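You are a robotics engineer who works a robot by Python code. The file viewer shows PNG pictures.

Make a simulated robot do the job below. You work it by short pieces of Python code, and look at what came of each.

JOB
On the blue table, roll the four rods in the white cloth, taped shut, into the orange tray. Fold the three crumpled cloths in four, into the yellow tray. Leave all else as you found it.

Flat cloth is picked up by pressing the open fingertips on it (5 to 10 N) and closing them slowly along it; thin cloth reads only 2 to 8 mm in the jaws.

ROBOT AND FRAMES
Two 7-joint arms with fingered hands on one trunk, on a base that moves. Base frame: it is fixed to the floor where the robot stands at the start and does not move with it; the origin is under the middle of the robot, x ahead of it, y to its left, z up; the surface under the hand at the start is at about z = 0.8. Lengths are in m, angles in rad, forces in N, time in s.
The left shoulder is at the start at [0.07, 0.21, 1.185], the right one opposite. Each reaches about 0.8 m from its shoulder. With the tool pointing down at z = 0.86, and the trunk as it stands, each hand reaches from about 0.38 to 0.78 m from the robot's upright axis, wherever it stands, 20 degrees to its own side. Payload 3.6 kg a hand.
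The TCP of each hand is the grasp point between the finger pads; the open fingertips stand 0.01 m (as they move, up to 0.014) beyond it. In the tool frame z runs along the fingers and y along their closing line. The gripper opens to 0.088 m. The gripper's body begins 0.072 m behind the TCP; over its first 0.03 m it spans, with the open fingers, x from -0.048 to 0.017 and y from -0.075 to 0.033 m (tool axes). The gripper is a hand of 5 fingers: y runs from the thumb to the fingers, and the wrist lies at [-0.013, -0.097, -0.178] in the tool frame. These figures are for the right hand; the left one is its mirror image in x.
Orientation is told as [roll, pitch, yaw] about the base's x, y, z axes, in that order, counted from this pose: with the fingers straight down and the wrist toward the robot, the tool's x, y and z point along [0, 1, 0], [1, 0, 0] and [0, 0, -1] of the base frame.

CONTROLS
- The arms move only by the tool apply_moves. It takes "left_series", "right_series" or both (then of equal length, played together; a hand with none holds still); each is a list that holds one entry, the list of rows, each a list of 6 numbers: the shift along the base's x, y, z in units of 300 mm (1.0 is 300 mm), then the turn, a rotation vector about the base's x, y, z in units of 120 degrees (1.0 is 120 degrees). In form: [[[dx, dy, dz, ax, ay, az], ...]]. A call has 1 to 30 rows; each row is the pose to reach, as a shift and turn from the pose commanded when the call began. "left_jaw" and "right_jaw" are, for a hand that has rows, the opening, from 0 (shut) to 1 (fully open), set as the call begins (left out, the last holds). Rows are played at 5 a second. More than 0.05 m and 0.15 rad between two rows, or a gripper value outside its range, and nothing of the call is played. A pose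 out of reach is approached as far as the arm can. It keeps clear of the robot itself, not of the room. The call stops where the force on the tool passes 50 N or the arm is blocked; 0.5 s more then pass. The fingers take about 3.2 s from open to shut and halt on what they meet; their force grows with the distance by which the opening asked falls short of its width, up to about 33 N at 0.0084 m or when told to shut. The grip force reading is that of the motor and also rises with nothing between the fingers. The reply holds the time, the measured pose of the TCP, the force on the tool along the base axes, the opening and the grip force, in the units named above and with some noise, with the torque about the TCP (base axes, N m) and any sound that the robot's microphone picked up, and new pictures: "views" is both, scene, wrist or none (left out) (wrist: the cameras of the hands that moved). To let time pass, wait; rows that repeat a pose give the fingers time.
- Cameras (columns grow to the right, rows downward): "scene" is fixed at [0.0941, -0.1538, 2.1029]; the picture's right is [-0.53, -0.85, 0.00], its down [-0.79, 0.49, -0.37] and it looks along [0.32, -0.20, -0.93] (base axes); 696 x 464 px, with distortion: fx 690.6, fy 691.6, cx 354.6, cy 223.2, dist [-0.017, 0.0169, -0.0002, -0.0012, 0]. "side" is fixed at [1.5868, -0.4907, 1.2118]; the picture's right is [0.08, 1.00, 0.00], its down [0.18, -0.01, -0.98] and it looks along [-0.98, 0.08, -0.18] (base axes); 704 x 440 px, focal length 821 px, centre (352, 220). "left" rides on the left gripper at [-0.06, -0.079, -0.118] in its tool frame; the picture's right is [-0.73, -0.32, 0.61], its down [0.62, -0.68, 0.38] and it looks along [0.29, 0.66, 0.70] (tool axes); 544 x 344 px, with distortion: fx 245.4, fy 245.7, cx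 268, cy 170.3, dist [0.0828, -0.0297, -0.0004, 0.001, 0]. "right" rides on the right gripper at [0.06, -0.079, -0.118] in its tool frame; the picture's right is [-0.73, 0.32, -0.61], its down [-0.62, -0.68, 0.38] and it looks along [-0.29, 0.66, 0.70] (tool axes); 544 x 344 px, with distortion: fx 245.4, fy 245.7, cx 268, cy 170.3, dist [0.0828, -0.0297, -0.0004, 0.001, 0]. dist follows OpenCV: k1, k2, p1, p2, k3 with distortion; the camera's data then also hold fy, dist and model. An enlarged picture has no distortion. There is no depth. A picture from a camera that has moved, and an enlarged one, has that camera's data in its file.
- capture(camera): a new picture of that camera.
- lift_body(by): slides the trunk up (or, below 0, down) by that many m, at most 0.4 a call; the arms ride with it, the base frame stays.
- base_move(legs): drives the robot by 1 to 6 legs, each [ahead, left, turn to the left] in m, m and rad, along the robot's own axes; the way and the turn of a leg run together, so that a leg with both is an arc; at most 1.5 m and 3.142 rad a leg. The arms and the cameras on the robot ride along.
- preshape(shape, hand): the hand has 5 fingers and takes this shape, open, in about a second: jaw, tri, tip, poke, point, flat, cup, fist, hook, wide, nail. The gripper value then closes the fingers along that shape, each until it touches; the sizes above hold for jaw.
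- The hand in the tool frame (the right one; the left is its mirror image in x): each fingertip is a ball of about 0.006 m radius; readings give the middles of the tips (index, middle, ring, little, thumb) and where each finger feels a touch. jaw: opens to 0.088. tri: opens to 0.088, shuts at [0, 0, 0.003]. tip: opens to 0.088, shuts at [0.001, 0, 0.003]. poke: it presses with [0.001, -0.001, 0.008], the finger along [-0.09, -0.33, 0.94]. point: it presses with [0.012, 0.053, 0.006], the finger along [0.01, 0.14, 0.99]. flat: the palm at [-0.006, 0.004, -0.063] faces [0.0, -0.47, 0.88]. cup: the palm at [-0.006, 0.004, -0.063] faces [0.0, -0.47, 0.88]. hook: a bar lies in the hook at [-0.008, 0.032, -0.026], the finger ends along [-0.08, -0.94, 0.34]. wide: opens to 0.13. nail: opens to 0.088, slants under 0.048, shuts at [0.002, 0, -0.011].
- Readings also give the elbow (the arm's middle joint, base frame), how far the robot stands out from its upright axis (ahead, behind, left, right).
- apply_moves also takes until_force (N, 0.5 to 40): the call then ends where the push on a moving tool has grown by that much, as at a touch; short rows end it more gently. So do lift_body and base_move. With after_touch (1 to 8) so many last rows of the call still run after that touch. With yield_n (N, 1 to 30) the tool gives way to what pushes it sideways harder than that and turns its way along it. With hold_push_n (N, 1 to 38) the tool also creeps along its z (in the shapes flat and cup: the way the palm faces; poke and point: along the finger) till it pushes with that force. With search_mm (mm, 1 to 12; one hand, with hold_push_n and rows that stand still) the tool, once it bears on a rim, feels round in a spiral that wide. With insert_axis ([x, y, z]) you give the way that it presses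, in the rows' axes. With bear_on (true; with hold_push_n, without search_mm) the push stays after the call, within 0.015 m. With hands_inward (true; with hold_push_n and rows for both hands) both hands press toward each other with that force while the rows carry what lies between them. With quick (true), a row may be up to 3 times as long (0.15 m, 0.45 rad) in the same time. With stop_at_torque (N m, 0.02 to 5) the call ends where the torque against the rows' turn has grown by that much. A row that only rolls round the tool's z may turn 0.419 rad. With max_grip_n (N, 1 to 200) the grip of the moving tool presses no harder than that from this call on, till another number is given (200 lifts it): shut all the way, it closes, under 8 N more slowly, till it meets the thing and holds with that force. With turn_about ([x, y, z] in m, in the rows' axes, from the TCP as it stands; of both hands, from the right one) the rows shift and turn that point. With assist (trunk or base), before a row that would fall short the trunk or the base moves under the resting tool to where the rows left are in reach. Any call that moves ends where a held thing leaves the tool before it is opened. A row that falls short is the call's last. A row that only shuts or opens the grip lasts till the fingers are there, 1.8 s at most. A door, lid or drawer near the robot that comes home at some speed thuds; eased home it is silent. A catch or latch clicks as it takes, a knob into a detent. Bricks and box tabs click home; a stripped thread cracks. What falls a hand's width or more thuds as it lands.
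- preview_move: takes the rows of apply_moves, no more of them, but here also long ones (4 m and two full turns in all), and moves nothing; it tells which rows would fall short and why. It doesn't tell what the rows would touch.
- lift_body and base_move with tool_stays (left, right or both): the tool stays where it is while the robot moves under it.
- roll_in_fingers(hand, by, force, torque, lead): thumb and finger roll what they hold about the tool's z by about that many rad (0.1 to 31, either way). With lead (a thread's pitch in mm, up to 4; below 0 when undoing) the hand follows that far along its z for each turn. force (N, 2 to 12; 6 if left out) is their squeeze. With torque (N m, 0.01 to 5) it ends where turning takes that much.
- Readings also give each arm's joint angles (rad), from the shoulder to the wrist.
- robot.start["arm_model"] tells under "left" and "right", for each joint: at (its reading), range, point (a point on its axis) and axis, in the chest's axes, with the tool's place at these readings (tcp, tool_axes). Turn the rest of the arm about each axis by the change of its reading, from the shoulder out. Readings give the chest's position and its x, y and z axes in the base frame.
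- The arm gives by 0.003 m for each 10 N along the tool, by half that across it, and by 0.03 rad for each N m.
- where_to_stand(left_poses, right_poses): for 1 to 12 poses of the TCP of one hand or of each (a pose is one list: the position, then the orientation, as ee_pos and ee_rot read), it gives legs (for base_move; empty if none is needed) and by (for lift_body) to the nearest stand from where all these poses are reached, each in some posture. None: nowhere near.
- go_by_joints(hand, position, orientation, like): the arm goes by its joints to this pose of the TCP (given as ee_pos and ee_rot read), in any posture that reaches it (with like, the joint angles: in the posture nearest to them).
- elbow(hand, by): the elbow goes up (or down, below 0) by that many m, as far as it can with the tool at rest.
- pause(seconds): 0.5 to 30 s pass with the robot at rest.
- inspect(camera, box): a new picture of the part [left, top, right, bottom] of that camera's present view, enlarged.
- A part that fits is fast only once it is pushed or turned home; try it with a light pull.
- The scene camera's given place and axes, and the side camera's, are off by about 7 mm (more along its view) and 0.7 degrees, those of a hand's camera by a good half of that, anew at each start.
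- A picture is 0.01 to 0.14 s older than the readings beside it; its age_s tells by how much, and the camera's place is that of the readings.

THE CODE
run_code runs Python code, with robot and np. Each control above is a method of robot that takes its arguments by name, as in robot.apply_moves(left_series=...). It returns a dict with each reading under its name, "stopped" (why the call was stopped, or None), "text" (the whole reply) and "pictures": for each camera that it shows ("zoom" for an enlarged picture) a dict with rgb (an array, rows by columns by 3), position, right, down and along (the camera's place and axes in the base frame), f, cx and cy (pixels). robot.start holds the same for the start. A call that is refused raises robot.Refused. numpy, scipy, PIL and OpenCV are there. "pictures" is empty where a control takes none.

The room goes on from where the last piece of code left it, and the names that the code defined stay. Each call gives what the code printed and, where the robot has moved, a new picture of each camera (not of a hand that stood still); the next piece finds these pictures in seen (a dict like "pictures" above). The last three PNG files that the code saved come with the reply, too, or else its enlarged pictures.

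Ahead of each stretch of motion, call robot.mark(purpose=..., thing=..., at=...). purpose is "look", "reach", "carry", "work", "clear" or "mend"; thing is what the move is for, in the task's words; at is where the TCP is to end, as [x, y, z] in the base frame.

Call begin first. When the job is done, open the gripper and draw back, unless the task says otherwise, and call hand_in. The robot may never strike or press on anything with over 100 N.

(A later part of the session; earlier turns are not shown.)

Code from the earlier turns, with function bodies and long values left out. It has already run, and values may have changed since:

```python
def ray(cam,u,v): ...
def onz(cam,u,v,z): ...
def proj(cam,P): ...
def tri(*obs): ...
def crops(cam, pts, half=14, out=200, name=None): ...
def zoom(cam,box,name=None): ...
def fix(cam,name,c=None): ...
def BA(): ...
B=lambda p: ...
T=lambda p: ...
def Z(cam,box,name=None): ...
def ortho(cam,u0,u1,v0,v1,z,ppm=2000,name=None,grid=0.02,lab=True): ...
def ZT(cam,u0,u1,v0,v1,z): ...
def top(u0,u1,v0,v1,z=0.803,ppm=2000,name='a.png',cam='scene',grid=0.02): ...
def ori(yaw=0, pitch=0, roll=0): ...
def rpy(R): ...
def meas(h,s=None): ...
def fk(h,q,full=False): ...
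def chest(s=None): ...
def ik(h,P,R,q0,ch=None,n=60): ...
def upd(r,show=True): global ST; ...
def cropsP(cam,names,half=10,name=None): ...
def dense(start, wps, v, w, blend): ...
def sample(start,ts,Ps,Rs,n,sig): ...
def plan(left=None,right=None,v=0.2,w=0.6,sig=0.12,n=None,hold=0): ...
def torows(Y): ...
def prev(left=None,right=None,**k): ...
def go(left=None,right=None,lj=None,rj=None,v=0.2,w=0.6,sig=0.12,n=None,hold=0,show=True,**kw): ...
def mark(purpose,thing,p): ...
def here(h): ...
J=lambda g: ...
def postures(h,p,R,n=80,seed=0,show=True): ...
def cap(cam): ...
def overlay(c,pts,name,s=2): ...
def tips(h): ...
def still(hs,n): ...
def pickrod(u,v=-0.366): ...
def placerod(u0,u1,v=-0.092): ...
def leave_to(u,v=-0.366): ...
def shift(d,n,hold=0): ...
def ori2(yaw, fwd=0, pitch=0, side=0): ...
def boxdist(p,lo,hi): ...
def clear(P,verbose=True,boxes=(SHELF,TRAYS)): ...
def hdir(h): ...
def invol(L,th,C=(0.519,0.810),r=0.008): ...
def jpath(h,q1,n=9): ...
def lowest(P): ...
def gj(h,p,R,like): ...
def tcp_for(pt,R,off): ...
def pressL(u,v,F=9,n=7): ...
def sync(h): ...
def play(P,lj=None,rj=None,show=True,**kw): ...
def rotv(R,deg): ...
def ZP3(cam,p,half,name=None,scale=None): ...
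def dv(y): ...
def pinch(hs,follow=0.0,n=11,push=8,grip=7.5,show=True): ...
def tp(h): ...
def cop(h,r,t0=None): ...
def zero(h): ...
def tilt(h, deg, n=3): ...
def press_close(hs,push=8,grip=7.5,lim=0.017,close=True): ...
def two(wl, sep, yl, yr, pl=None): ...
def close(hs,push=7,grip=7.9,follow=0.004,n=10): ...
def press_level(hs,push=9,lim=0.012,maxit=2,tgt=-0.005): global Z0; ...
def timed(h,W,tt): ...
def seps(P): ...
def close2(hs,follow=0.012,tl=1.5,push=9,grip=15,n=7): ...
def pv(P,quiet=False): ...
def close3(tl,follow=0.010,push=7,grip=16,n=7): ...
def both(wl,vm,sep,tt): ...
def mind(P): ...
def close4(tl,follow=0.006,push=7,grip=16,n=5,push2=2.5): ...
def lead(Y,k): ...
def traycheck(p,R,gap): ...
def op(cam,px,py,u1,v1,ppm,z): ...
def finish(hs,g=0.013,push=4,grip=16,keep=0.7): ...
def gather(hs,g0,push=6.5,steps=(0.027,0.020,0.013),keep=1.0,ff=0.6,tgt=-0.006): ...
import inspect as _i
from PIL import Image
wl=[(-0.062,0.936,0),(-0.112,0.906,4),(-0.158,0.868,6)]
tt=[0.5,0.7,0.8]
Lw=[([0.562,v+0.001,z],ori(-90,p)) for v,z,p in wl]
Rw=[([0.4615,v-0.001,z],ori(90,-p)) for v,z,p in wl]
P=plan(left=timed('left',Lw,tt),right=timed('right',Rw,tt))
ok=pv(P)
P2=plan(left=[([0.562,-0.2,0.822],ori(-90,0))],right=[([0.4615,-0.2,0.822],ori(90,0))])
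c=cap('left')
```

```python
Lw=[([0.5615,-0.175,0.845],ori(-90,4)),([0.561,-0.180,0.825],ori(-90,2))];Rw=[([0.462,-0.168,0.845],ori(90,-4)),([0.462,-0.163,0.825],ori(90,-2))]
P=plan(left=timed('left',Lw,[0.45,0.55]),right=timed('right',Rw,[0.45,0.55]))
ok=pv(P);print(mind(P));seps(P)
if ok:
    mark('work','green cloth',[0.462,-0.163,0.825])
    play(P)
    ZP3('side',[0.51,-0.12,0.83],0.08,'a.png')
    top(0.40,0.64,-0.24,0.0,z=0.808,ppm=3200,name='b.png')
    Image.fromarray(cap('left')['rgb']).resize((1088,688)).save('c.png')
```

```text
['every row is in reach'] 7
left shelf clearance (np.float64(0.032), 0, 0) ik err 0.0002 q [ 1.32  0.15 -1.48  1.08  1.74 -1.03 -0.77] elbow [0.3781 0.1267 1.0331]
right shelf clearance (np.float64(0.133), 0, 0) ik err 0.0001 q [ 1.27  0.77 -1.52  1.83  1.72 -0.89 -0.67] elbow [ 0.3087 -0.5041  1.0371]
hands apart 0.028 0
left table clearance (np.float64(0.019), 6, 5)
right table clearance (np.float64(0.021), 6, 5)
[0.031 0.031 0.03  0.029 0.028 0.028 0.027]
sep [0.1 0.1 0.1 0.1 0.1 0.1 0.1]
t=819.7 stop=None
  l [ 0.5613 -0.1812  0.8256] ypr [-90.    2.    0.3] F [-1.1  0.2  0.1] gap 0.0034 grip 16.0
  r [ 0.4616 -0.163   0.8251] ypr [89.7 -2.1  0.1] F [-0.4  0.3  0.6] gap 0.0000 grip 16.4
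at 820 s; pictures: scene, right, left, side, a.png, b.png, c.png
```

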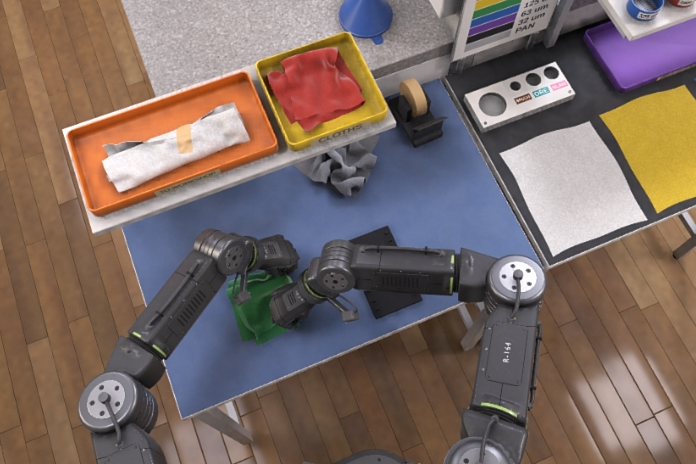

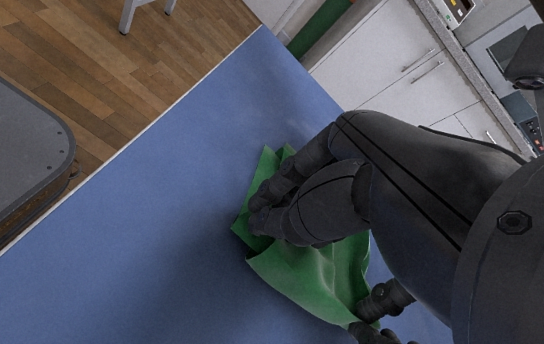

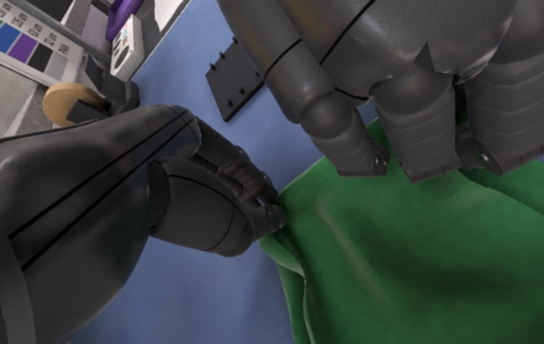

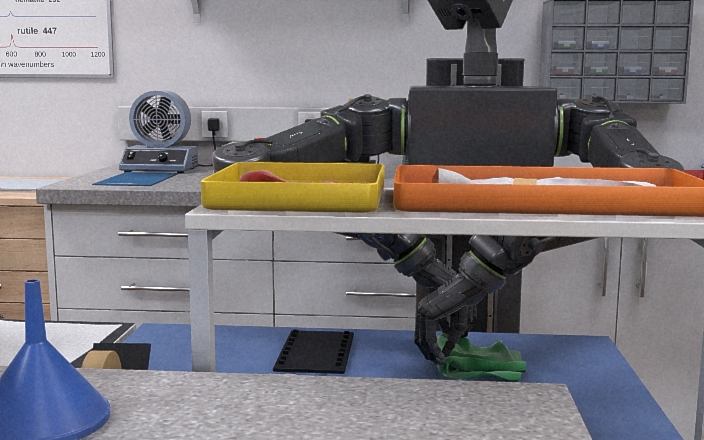

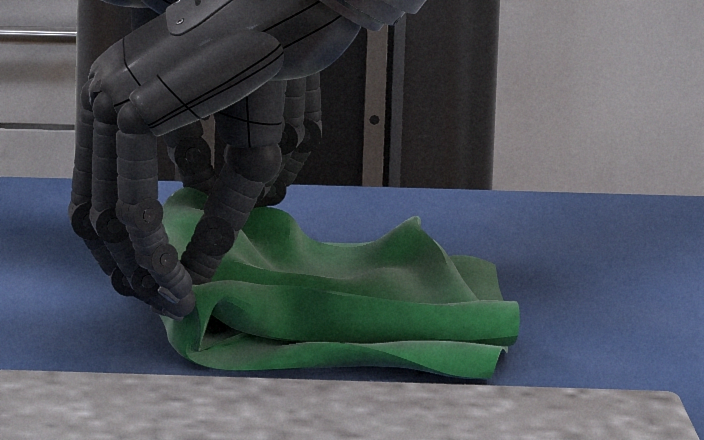

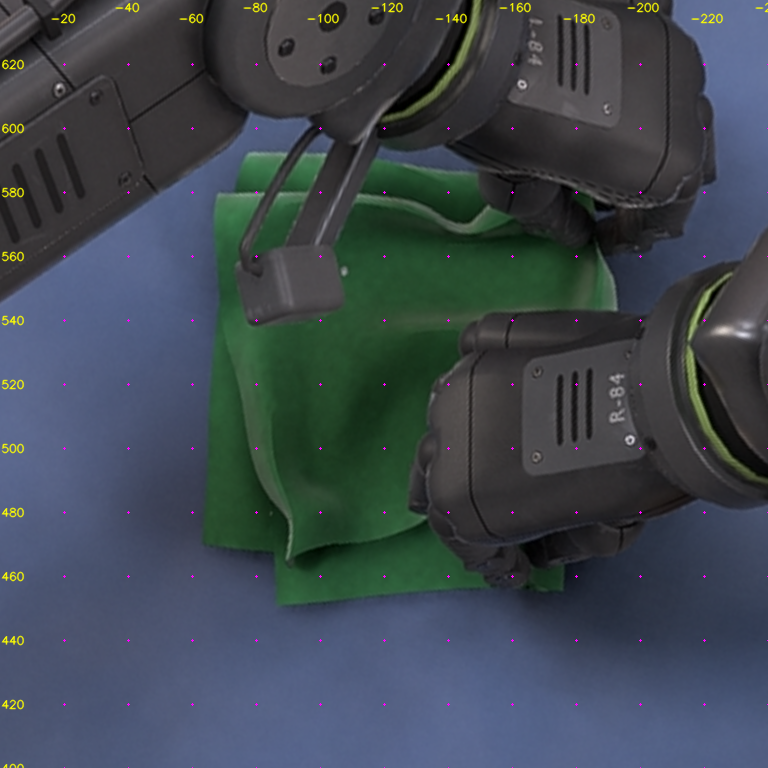

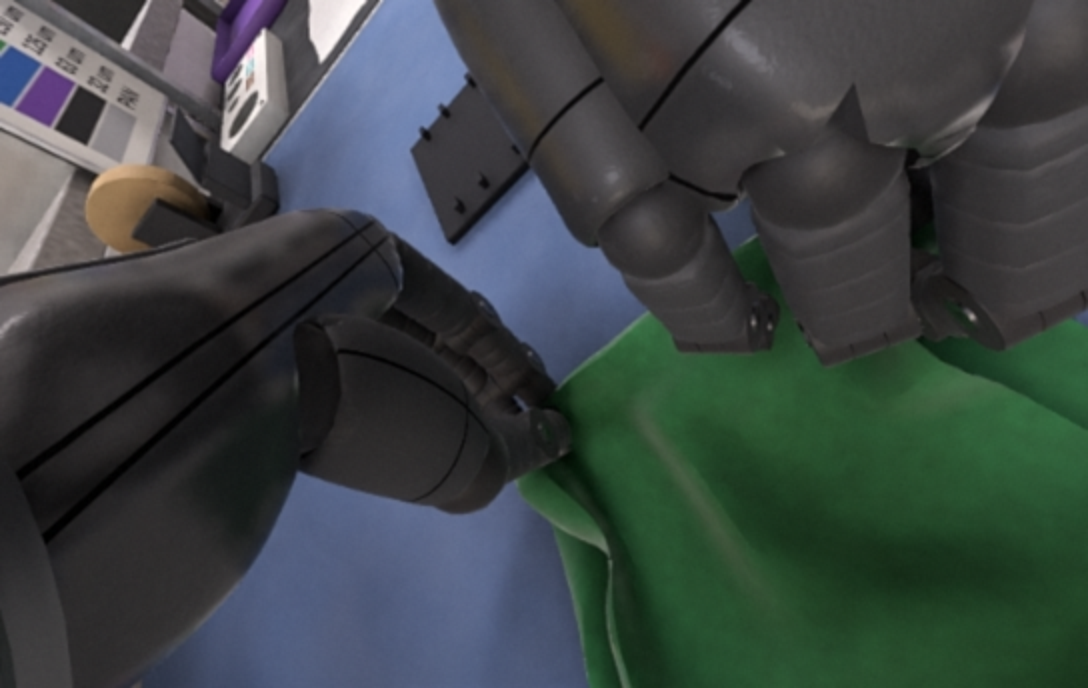

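```python
Lw=[([0.561,-0.181,0.821],ori(-90,2))];Rw=[([0.4615,-0.148,0.819],ori(90,-2))]
P=plan(left=timed('left',Lw,[0.5]),right=timed('right',Rw,[0.5]))
ok=pv(P);print(mind(P));seps(P)
if ok:
    mark('work','green cloth',[0.4615,-0.148,0.819])
    play(P)
    ZP3('side',[0.51,-0.12,0.83],0.08,'a.png')
    top(0.40,0.64,-0.24,0.0,z=0.808,ppm=3200,name='b.png')
    ZP3('right',[0.47,-0.16,0.81],0.05,'c.png')
```

```text
['every row is in reach'] 5
left shelf clearance (np.float64(0.043), 0, 0) ik err 0.0 q [ 1.33  0.14 -1.5   1.08  1.76 -1.01 -0.77] elbow [0.3783 0.1253 1.0337]
right shelf clearance (np.float64(0.139), 0, 0) ik err 0.0001 q [ 1.28  0.73 -1.55  1.81  1.71 -0.86 -0.64] elbow [ 0.3168 -0.4941  1.0362]
hands apart 0.022 4
left table clearance (np.float64(0.015), 4, 5)
right table clearance (np.float64(0.015), 4, 5)
[0.028 0.027 0.026 0.024 0.024]
sep [0.101 0.102 0.103 0.104 0.105]
t=821.1 stop=None
  l [ 0.5607 -0.1805  0.8209] ypr [-90.    1.9   0.4] F [-0.7 -0.3  0.5] gap 0.0034 grip 15.9
  r [ 0.4611 -0.1478  0.8193] ypr [89.7 -2.   0.2] F [-0.3 -0.2  0.4] gap 0.0000 grip 15.8
at 821 s; pictures: scene, right, left, side, a.png, b.png, c.png
```

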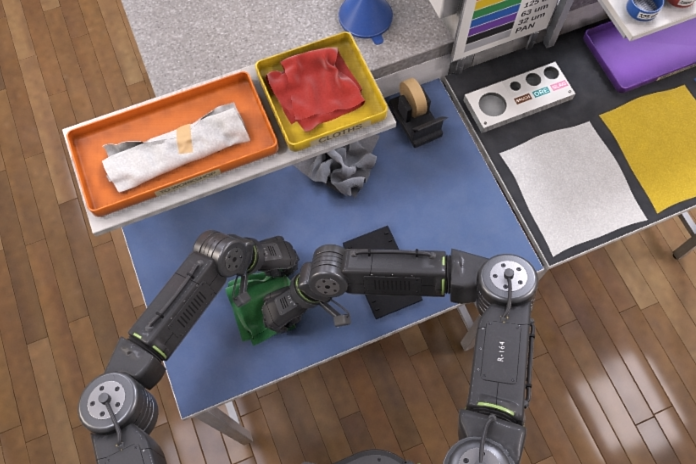

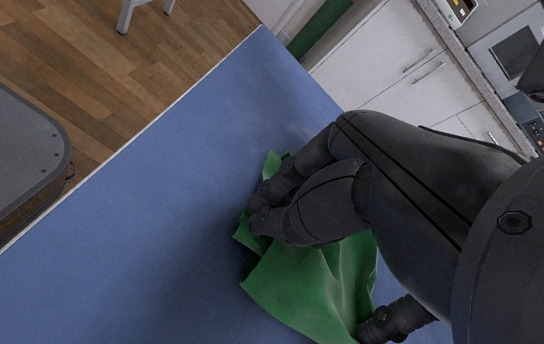

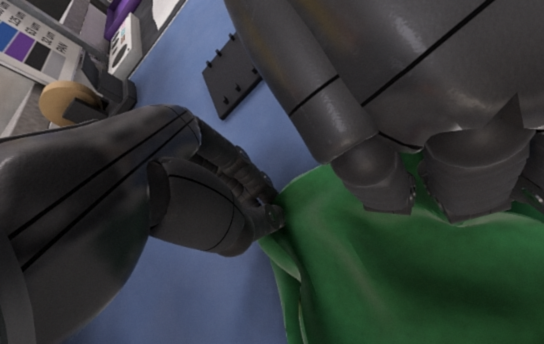

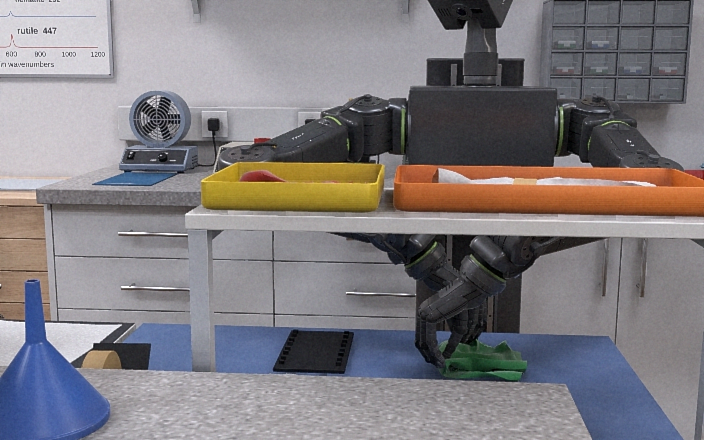

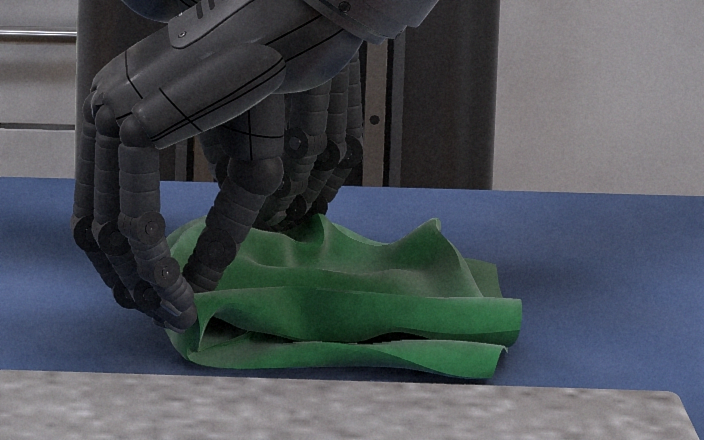

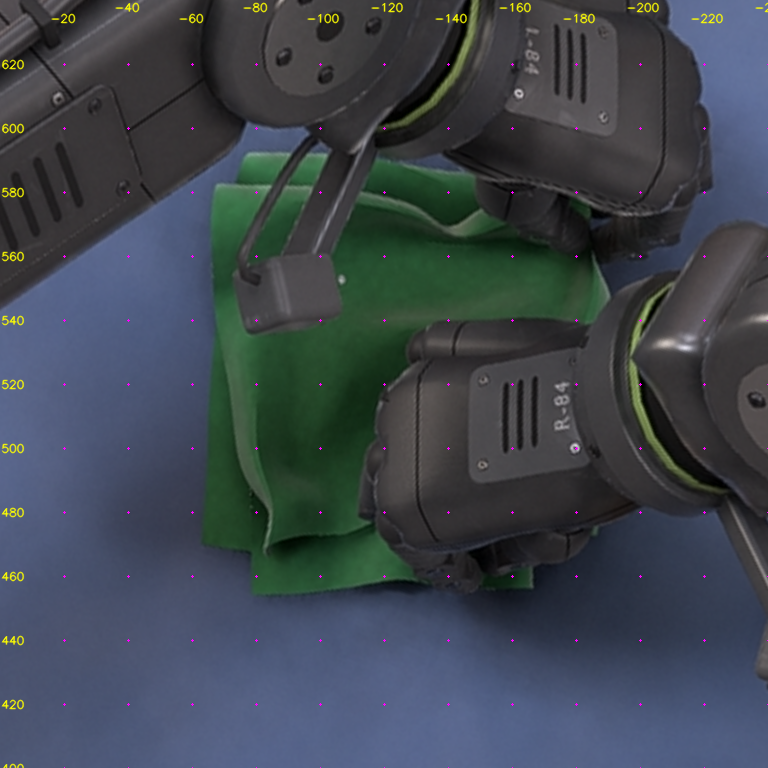

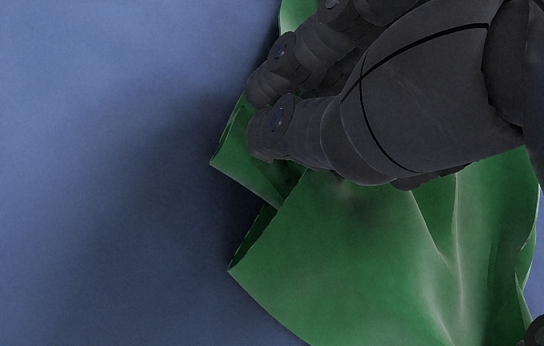

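```python
Lw=[([0.561,-0.181,0.862],ori(-90,0)),([0.555,-0.10,0.895],ori(-88,0)),([0.54,-0.01,0.90],ori(-85,0))]
Rw=[([0.4615,-0.148,0.86],ori(90,0)),([0.475,-0.19,0.885],ori(89,0)),([0.50,-0.225,0.885],ori(88,0))]
P=plan(left=timed('left',Lw,[0.5,0.6,0.6]),right=timed('right',Rw,[0.5,0.75,0.5]))
P={h:lead(Y,3) for h,Y in P.items()}
ok=pv(P);print(mind(P))
if ok and mind(P).min()>0.004:
    mark('clear','green cloth',[0.50,-0.225,0.885])
    play(P,lj=J(0.025),rj=J(0.025))
    ZP3('side',[0.51,-0.12,0.83],0.08,'a.png')
    top(0.40,0.64,-0.24,0.0,z=0.808,ppm=3200,name='b.png')
    Image.fromarray(cap('right')['rgb']).resize((1088,688)).save('c.png')
```

```text
['every row is in reach'] 14
left shelf clearance (np.float64(0.035), 6, 0) ik err 0.0001 q [ 1.4   0.7  -1.41  1.56  1.85 -1.11 -0.73] elbow [0.3292 0.2859 1.0668]
right shelf clearance (np.float64(0.097), 13, 0) ik err 0.0001 q [ 1.39  0.86 -1.46  1.73  1.89 -1.07 -0.79] elbow [ 0.2979 -0.5247  1.0695]
hands apart 0.021 7
left table clearance (np.float64(0.015), 2, 5)
right table clearance (np.float64(0.015), 0, 5)
[0.024 0.024 0.024 0.024 0.023 0.023 0.025 0.021 0.024 0.041 0.071 0.108 0.14  0.151]
t=825.0 stop=None
  l [ 0.5395 -0.009   0.8997] ypr [-84.9  -0.1   0.3] F [ 0.4 -0.8  0.3] gap 0.0247 grip 0.1
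  r [ 0.4998 -0.2243  0.8854] ypr [87.8  0.   0.2] F [-0.4  1.   0.3] gap 0.0247 grip 0.0
at 825 s; pictures: scene, right, left, side, a.png, b.png, c.png
```

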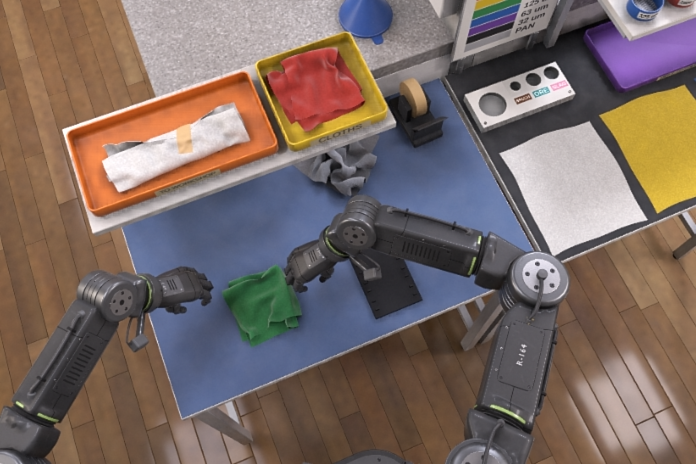

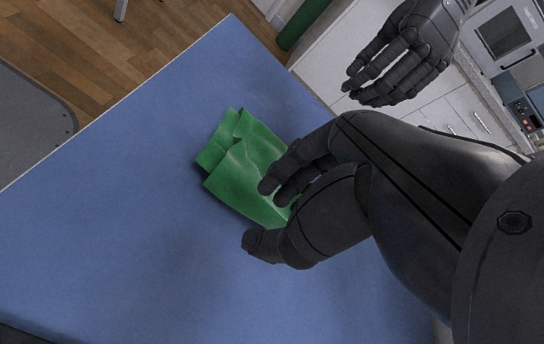

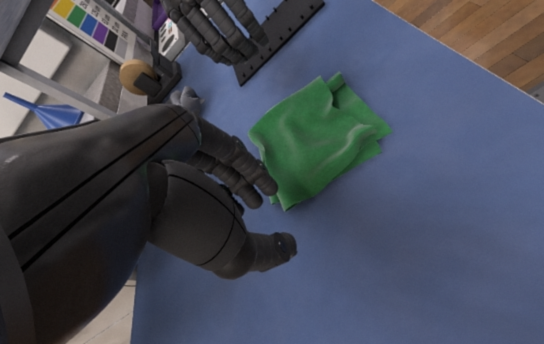

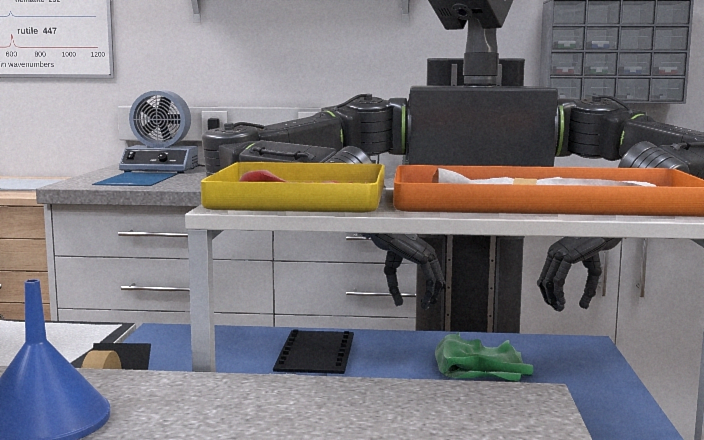

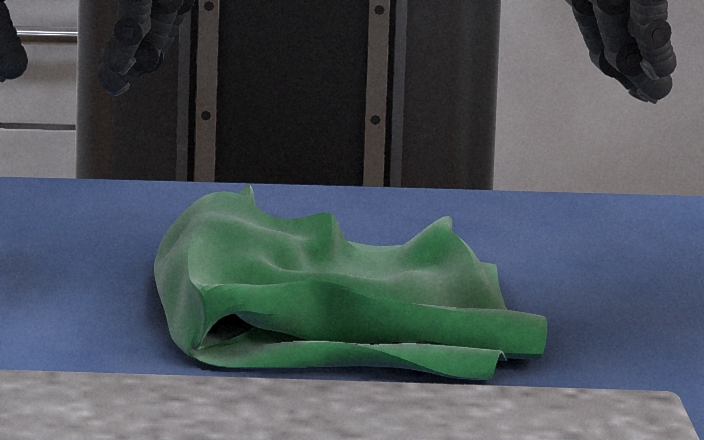

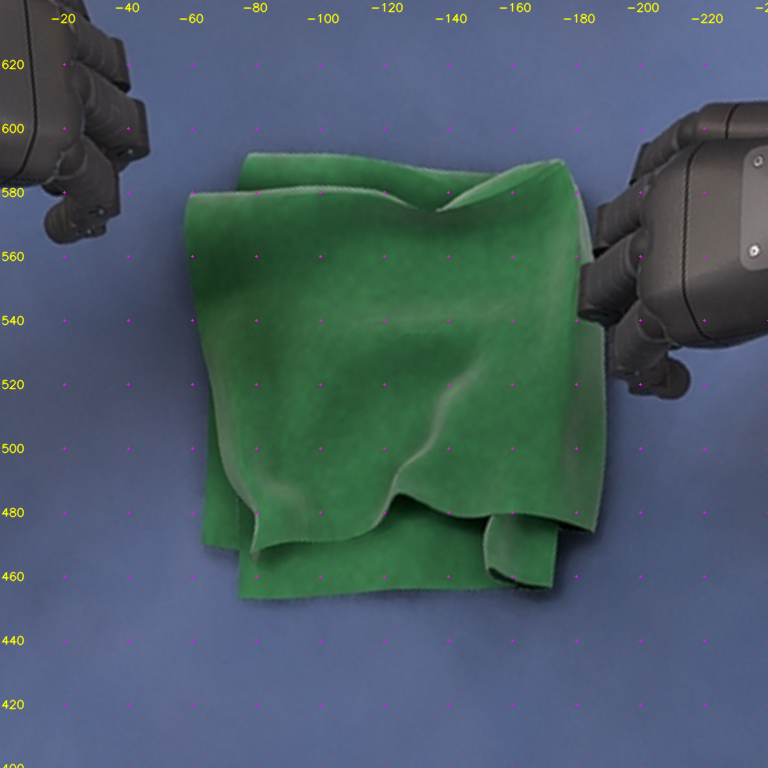

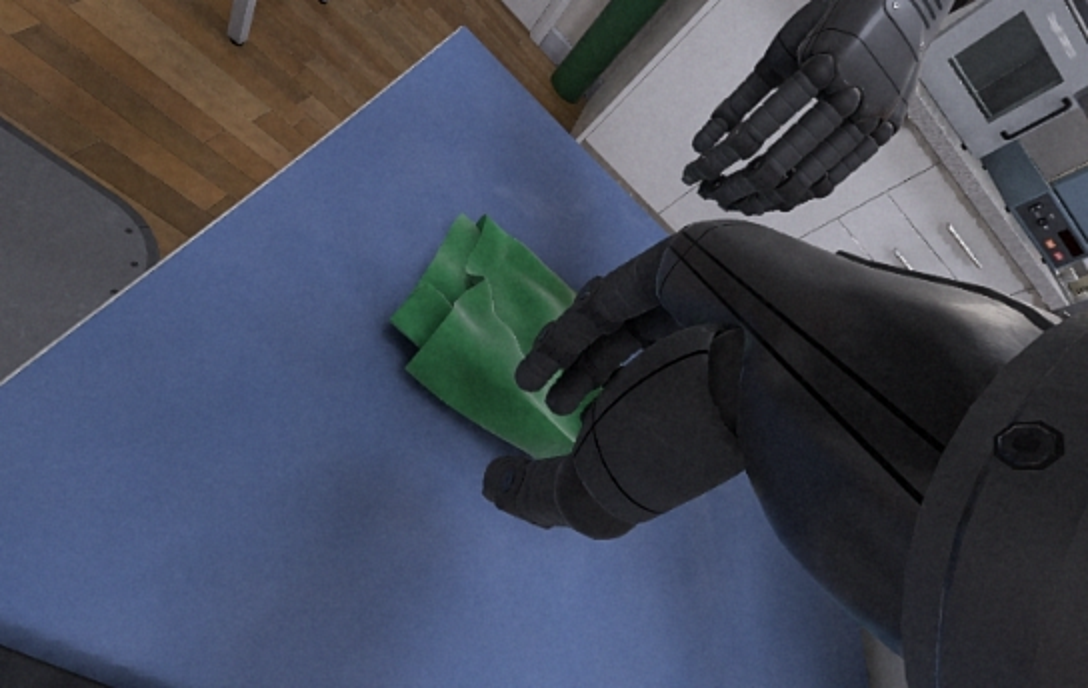

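```python
R=ori(88,-5)
P=plan(right=[([0.519,-0.183,0.852],R),([0.52,-0.180,0.818],R,0.06)],v=0.14)
if pv(P):
    mark('reach','green cloth',[0.52,-0.180,0.812])
    play(P,rj=J(0.037))
    z0=zero('right')
    r=play(still(['right'],4),hold_push_n=3)
    print(tp('right'),cop('right',r,z0))
    ZP3('side',[0.52,-0.15,0.83],0.06,'a.png')
    ZP3('right',[0.52,-0.18,0.81],0.05,'b.png')
    ZP3('left',[0.52,-0.15,0.81],0.08,'c.png')
```

```text
['every row is in reach'] 7
right shelf clearance (np.float64(0.084), 2, 0) ik err 0.0001 q [ 1.24  0.72 -1.47  1.56  1.89 -0.92 -0.91] elbow [ 0.3171 -0.49    1.0295]
right table clearance (np.float64(0.016), 6, 5)
t=826.9 stop=None
  l [ 0.5396 -0.0091  0.8998] ypr [-84.9  -0.1   0.2] F [ 0.5 -1.   0.3] gap 0.0247 grip 0.1
  r [ 0.5199 -0.1795  0.8183] ypr [87.9 -4.8  0.4] F [-0.   0.7  0.4] gap 0.0360 grip 0.1
t=828.1 stop=None
  l [ 0.5396 -0.0091  0.8998] ypr [-84.9  -0.1   0.2] F [ 0.2 -1.2  0.4] gap 0.0247 grip 0.1
  r [ 0.5197 -0.1789  0.8142] ypr [87.9 -4.8  0.4] F [-0.2  0.8  0.3] gap 0.0360 grip 0.1
[[ 0.5157 -0.1542  0.8133]
 [ 0.5295 -0.1547  0.8128]
 [ 0.5441 -0.1547  0.8162]
 [ 0.5564 -0.1548  0.8272]
 [ 0.5202 -0.2033  0.8097]] (array([ 0.1918, -0.126 ]), array([0.2, 0. , 0.1]), array([-0.014, -0.018,  0.008]))
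at 828 s; pictures: scene, right, side, a.png, b.png, c.png
```

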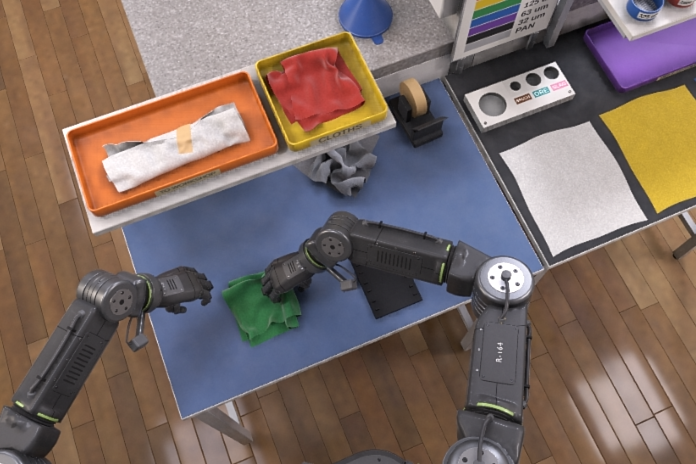

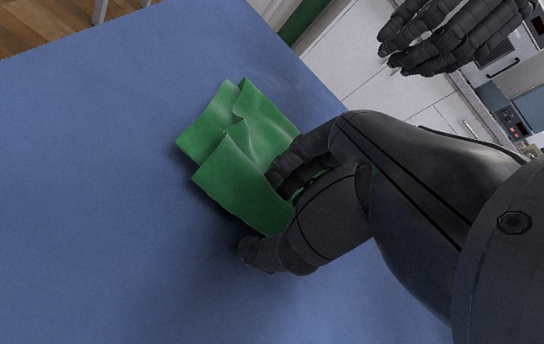

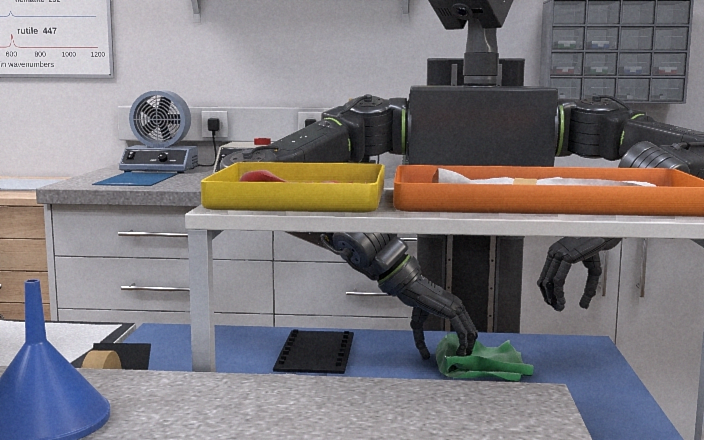

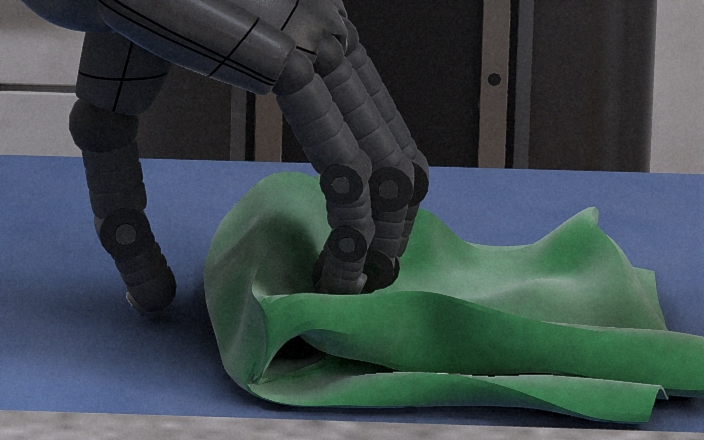

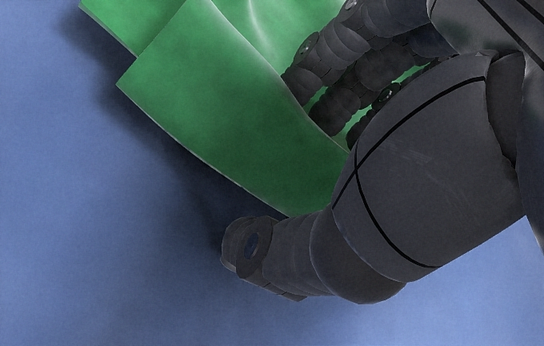

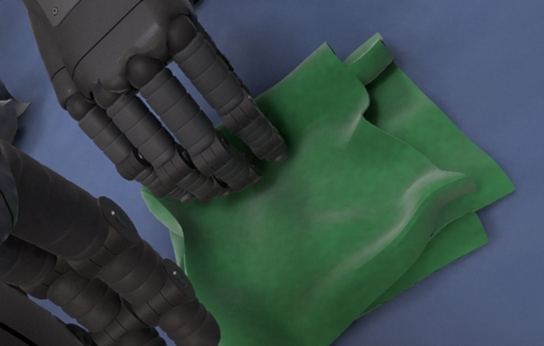

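```python
mark('reach','green cloth',[0.52,-0.166,0.811])
r=play(still(['right'],4),hold_push_n=3,show=False)
print(here('right'),tp('right'),cop('right',r,z0),r.get('right_touch'))
r=play({'right':shift(hdir('right')*0.013,6,1)},rj=0,hold_push_n=2.5,max_grip_n=14)
print(tp('right'),r.get('right_touch'))
ZP3('side',[0.52,-0.15,0.83],0.06,'a.png')
ZP3('right',[0.52,-0.165,0.81],0.05,'b.png')
ZP3('left',[0.52,-0.15,0.81],0.08,'c.png')
```

```text
[ 0.5196 -0.1788  0.8106] [[ 0.5156 -0.1542  0.811 ]
 [ 0.5294 -0.1547  0.8105]
 [ 0.544  -0.1547  0.814 ]
 [ 0.5563 -0.1548  0.825 ]
 [ 0.5192 -0.2038  0.8076]] (array([-0.0037, -0.0326]), array([-0. ,  0.1, -3.7]), array([ 0.12 , -0.014, -0.   ])) [None, None, None, None, [0.0024, -0.0281, 0.0104]]
t=831.3 stop=None
  l [ 0.5396 -0.0091  0.8998] ypr [-84.9  -0.1   0.2] F [ 0.3 -0.8  0.2] gap 0.0247 grip 0.1
  r [ 0.5196 -0.1664  0.8124] ypr [87.9 -4.8  0.4] F [-0.3 -1.2  2.7] gap 0.0000 grip 14.1
[[ 0.515  -0.1654  0.8096]
 [ 0.5283 -0.1653  0.8099]
 [ 0.5426 -0.1682  0.8121]
 [ 0.5556 -0.1687  0.8221]
 [ 0.5184 -0.1784  0.8081]] None
at 832 s; pictures: scene, right, side, a.png, b.png, c.png
```

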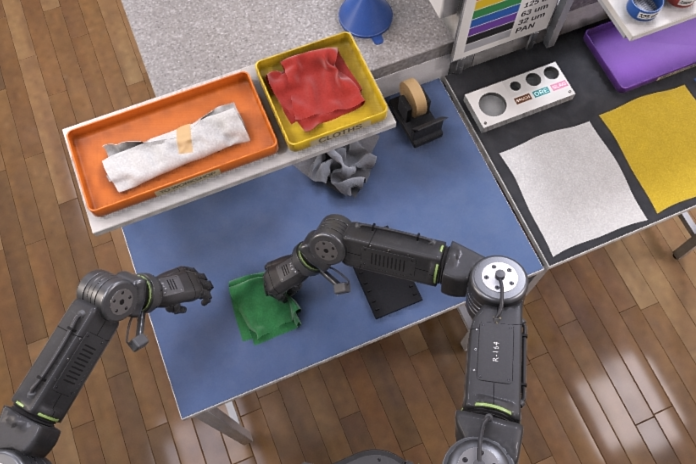

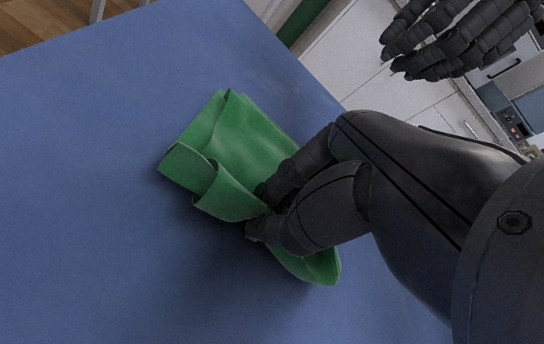

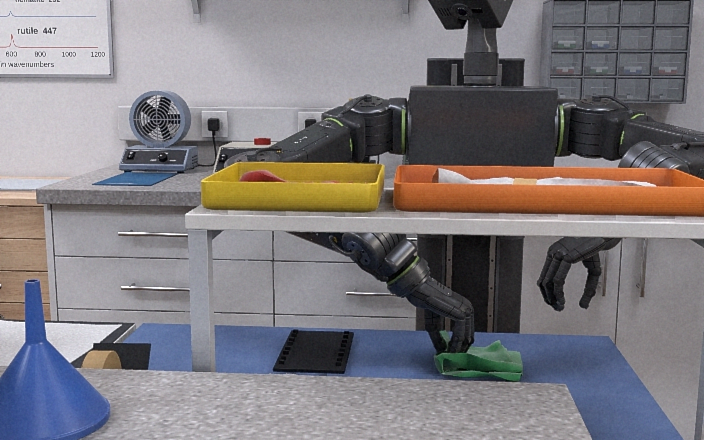

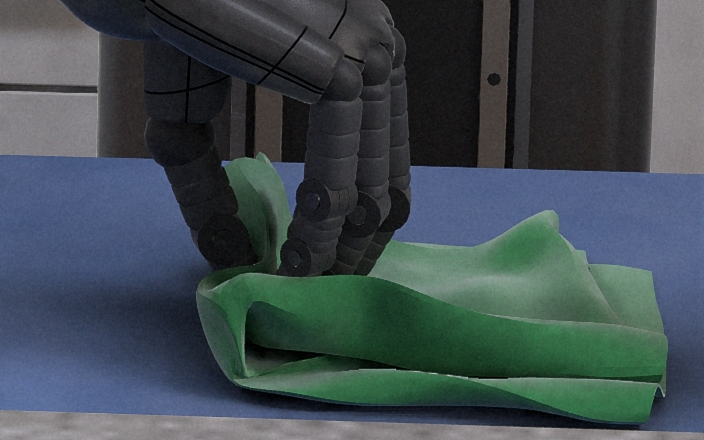

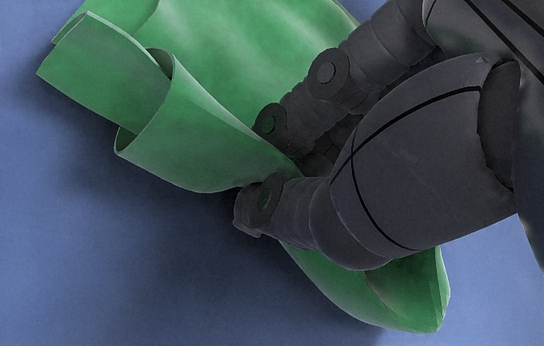

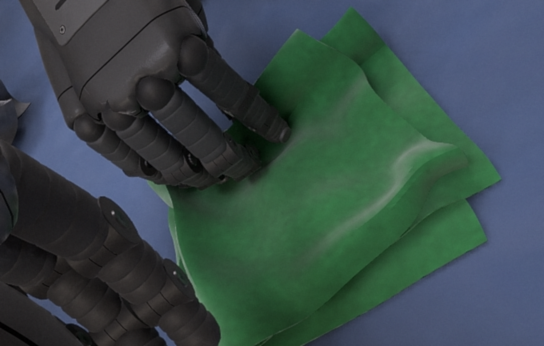

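```python
P=plan(right=[([0.52,-0.163,0.84],ori(88,-5)),([0.52,-0.145,0.885],ori(86,-5))],v=0.09)
if pv(P):
    mark('carry','green cloth',[0.52,-0.145,0.885])
    play(P)
    ZP3('side',[0.52,-0.13,0.85],0.08,'a.png')
    ZP3('right',[0.51,-0.14,0.85],0.07,'b.png')
    ZP3('left',[0.52,-0.13,0.84],0.09,'c.png')
```

```text
['every row is in reach'] 7
right shelf clearance (np.float64(0.081), 4, 0) ik err 0.0002 q [ 1.37  0.67 -1.46  1.63  1.86 -0.96 -0.69] elbow [ 0.3329 -0.4784  1.0602]
right table clearance (np.float64(0.013), 0, 5)
t=833.5 stop=None
  l [ 0.5397 -0.009   0.8998] ypr [-84.9  -0.1   0.2] F [-0.1 -1.  -0.1] gap 0.0247 grip 0.1
  r [ 0.5203 -0.1445  0.8854] ypr [85.8 -4.7  0.4] F [-0.4  0.3 -0.2] gap 0.0000 grip 13.6
at 834 s; pictures: scene, right, side, a.png, b.png, c.png
```

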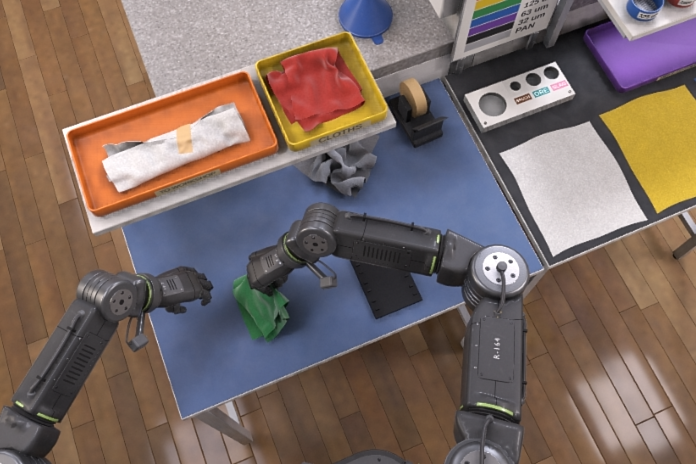

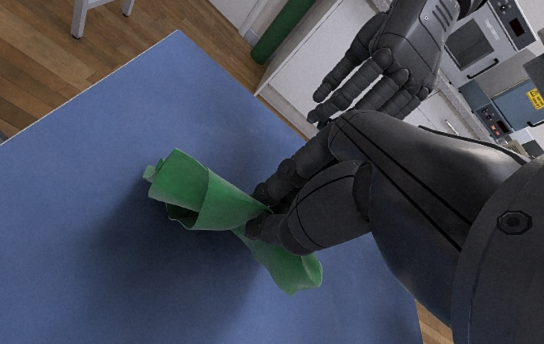

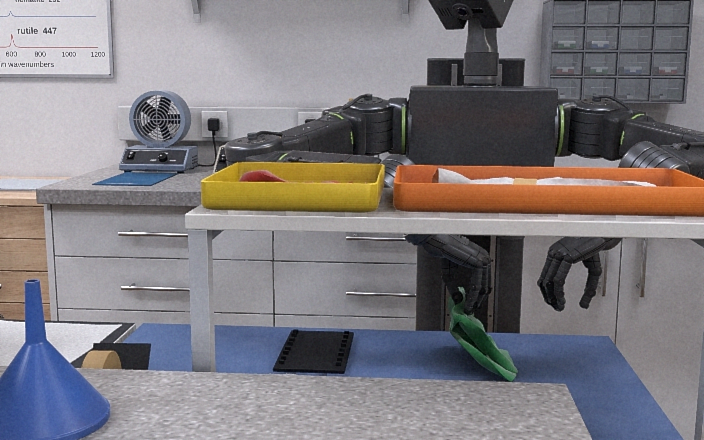

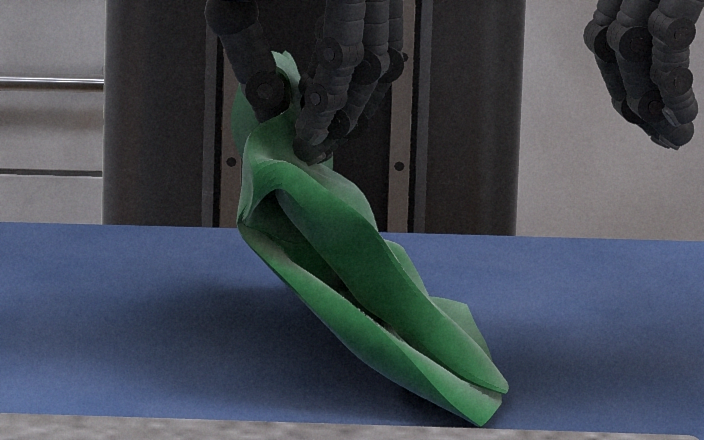

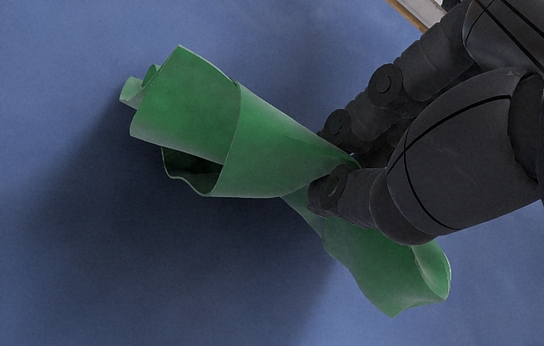

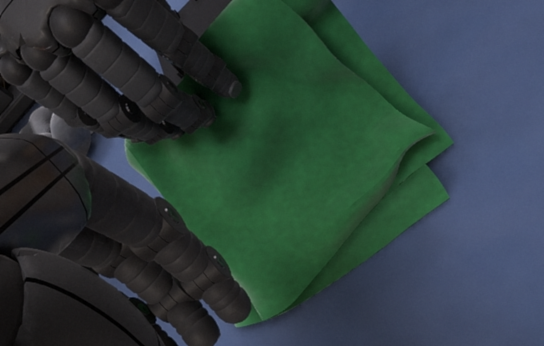

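```python
P=plan(right=[([0.52,-0.14,0.95],ori(82,-5)),([0.52,-0.20,1.08],ori(58,-10)),([0.545,-0.32,1.195],ori(20,-18)),([0.595,-0.352,1.225],ori(2,-22))],v=0.15,w=0.55)
if pv(P):
    mark('carry','green cloth',[0.595,-0.352,1.225])
    play(P)
    ZP3('side',[0.62,-0.35,1.16],0.11,'a.png')
    ZP3('right',[0.61,-0.35,1.17],0.09,'b.png')
    ZP3('left',[0.6,-0.35,1.16],0.12,'c.png')
```

```text
['every row is in reach'] 18
right shelf clearance (np.float64(0.083), 6, 5) ik err 0.0001 q [ 2.04  0.95 -1.39  1.69  1.24 -1.31  0.73] elbow [ 0.257  -0.5428  1.2027]
right table clearance (np.float64(0.091), 0, 5)
t=837.7 stop=None
  l [ 0.5396 -0.0095  0.8999] ypr [-84.9  -0.1   0.2] F [-0.  -0.5  0. ] gap 0.0247 grip 0.0
  r [ 0.5958 -0.3519  1.2261] ypr [  1.7 -21.6   0.3] F [-0.6  0.8 -0.3] gap 0.0000 grip 13.6
Traceback (most recent call last):
  File "code292", line 7, in <module>
    ZP3('left',[0.6,-0.35,1.16],0.12,'c.png')
    ~~~^^^^^^^^^^^^^^^^^^^^^^^^^^^^^^^^^^^^^^
  File "code108", line 5, in ZP3
    c=Z(cam,[max(0,q[0]-hp*a),max(0,q[1]-hp),min(Wd,q[0]+hp*a),min(H,q[1]+hp)])
  File "code7", line 7, in Z
    def Z(cam,box,name=None): return fix(zoom(cam,box,name),cam)
                                         ~~~~^^^^^^^^^^^^^^
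  File "code5", line 5, in zoom
    z=robot.inspect(camera=cam,box=b)['pictures']['zoom']
      ~~~~~~~~~~~~~^^^^^^^^^^^^^^^^^^
Refused: -60 is not a number from 0 to 344
at 838 s; pictures: scene, right, side, a.png, b.png
```

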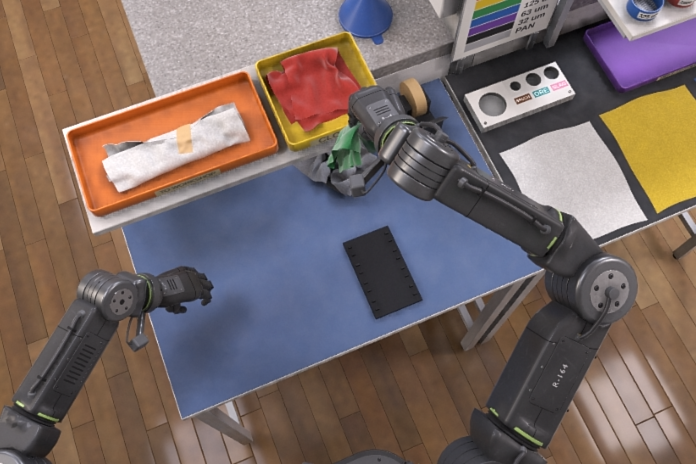

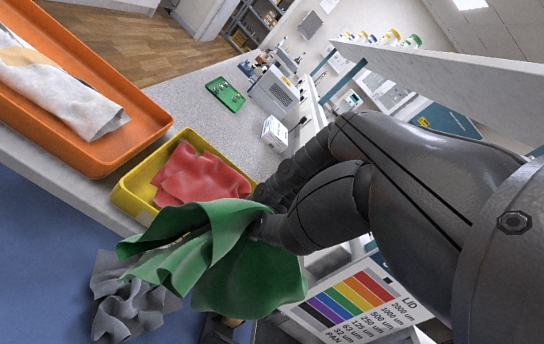

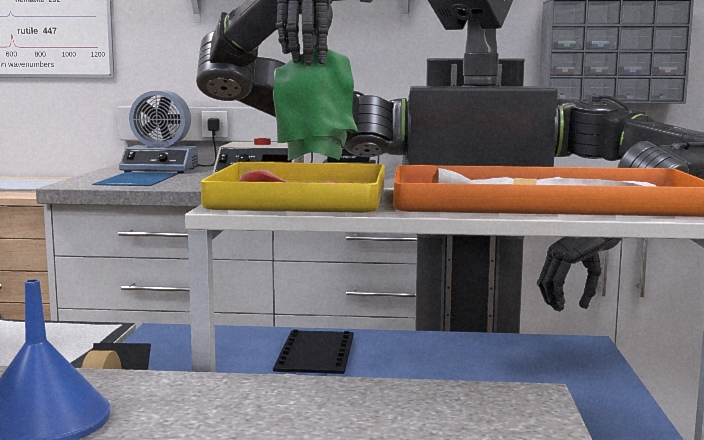

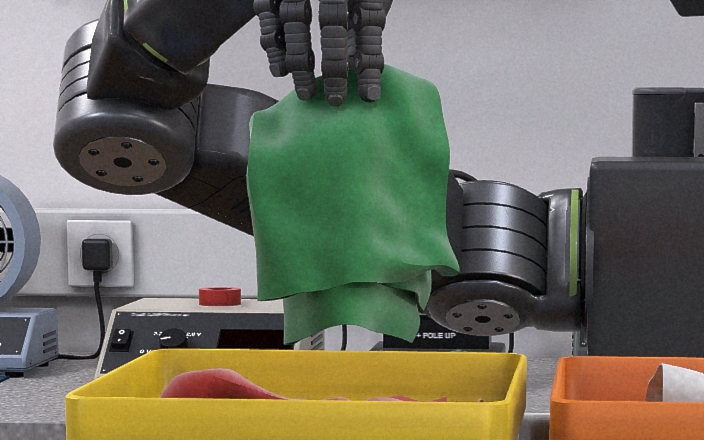

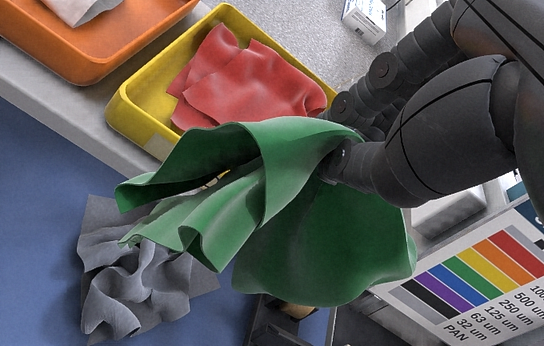

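```python
v=-0.346
W=[([0.607,v,1.19],ori(1,-22)),([0.66,v,1.166],ori(0,-22)),([0.71,v,1.151],ori(0,-23)),([0.77,v,1.134],ori(0,-24)),([0.812,v,1.121],ori(0,-25))]
P=plan(right=W,v=0.085)
pv(P)
for p,R in W: traycheck(p,R,0.0)
traycheck([0.815,v,1.105],ori(0,-25),0.022)
r=robot.preview_move(right_series=torows(P['right']))
if 'every row is in reach' in r['text']:
    mark('carry','green cloth',[0.812,v,1.121])
    play(P)
    ZP3('side',[0.75,-0.35,1.12],0.07,'a.png')
    Image.fromarray(cap('right')['rgb']).resize((1088,688)).save('b.png')
    top(0.64,0.88,-0.47,-0.23,z=1.095,ppm=3200,name='c.png')
```

```text
['every row is in reach'] 17
right shelf clearance (np.float64(0.031), 16, 5) ik err 0.0001 q [ 1.8   0.38 -1.56  0.62  1.3  -0.75  0.35] elbow [ 0.3668 -0.398   1.1738]
right table clearance (np.float64(0.331), 16, 5)
[('cam', 0.226), ('arm', 0.237), ('th1', 0.129), ('th2', 0.158), ('ix1', 0.121), ('ix2', 0.149), ('palm', 0.163), ('body', 0.199)]
[('cam', 0.172), ('arm', 0.184), ('th1', 0.084), ('th2', 0.109), ('ix1', 0.085), ('ix2', 0.114), ('palm', 0.12), ('body', 0.15)]
[('cam', 0.129), ('arm', 0.143), ('th1', 0.065), ('th2', 0.082), ('ix1', 0.081), ('ix2', 0.104), ('palm', 0.1), ('body', 0.116)]
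[('cam', 0.09), ('arm', 0.107), ('th1', 0.075), ('th2', 0.079), ('ix1', 0.081), ('ix2', 0.107), ('palm', 0.1), ('body', 0.093)]
[('cam', 0.075), ('arm', 0.094), ('th1', 0.056), ('th2', 0.08), ('ix1', 0.045), ('ix2', 0.075), ('palm', 0.088), ('body', 0.092)]
[('cam', 0.06), ('arm', 0.079), ('th1', 0.041), ('th2', 0.061), ('ix1', 0.03), ('ix2', 0.059), ('palm', 0.073), ('body', 0.08)]
t=842.3 stop=None
  l [ 0.5396 -0.0091  0.8998] ypr [-84.9  -0.1   0.2] F [-0.1 -0.5  0.1] gap 0.0247 grip 0.0
  r [ 0.8117 -0.3459  1.1204] ypr [ -0.3 -24.7   0.3] F [-0.8  0.7  0. ] gap 0.0000 grip 14.2
at 842 s; pictures: scene, right, side, a.png, b.png, c.png
```

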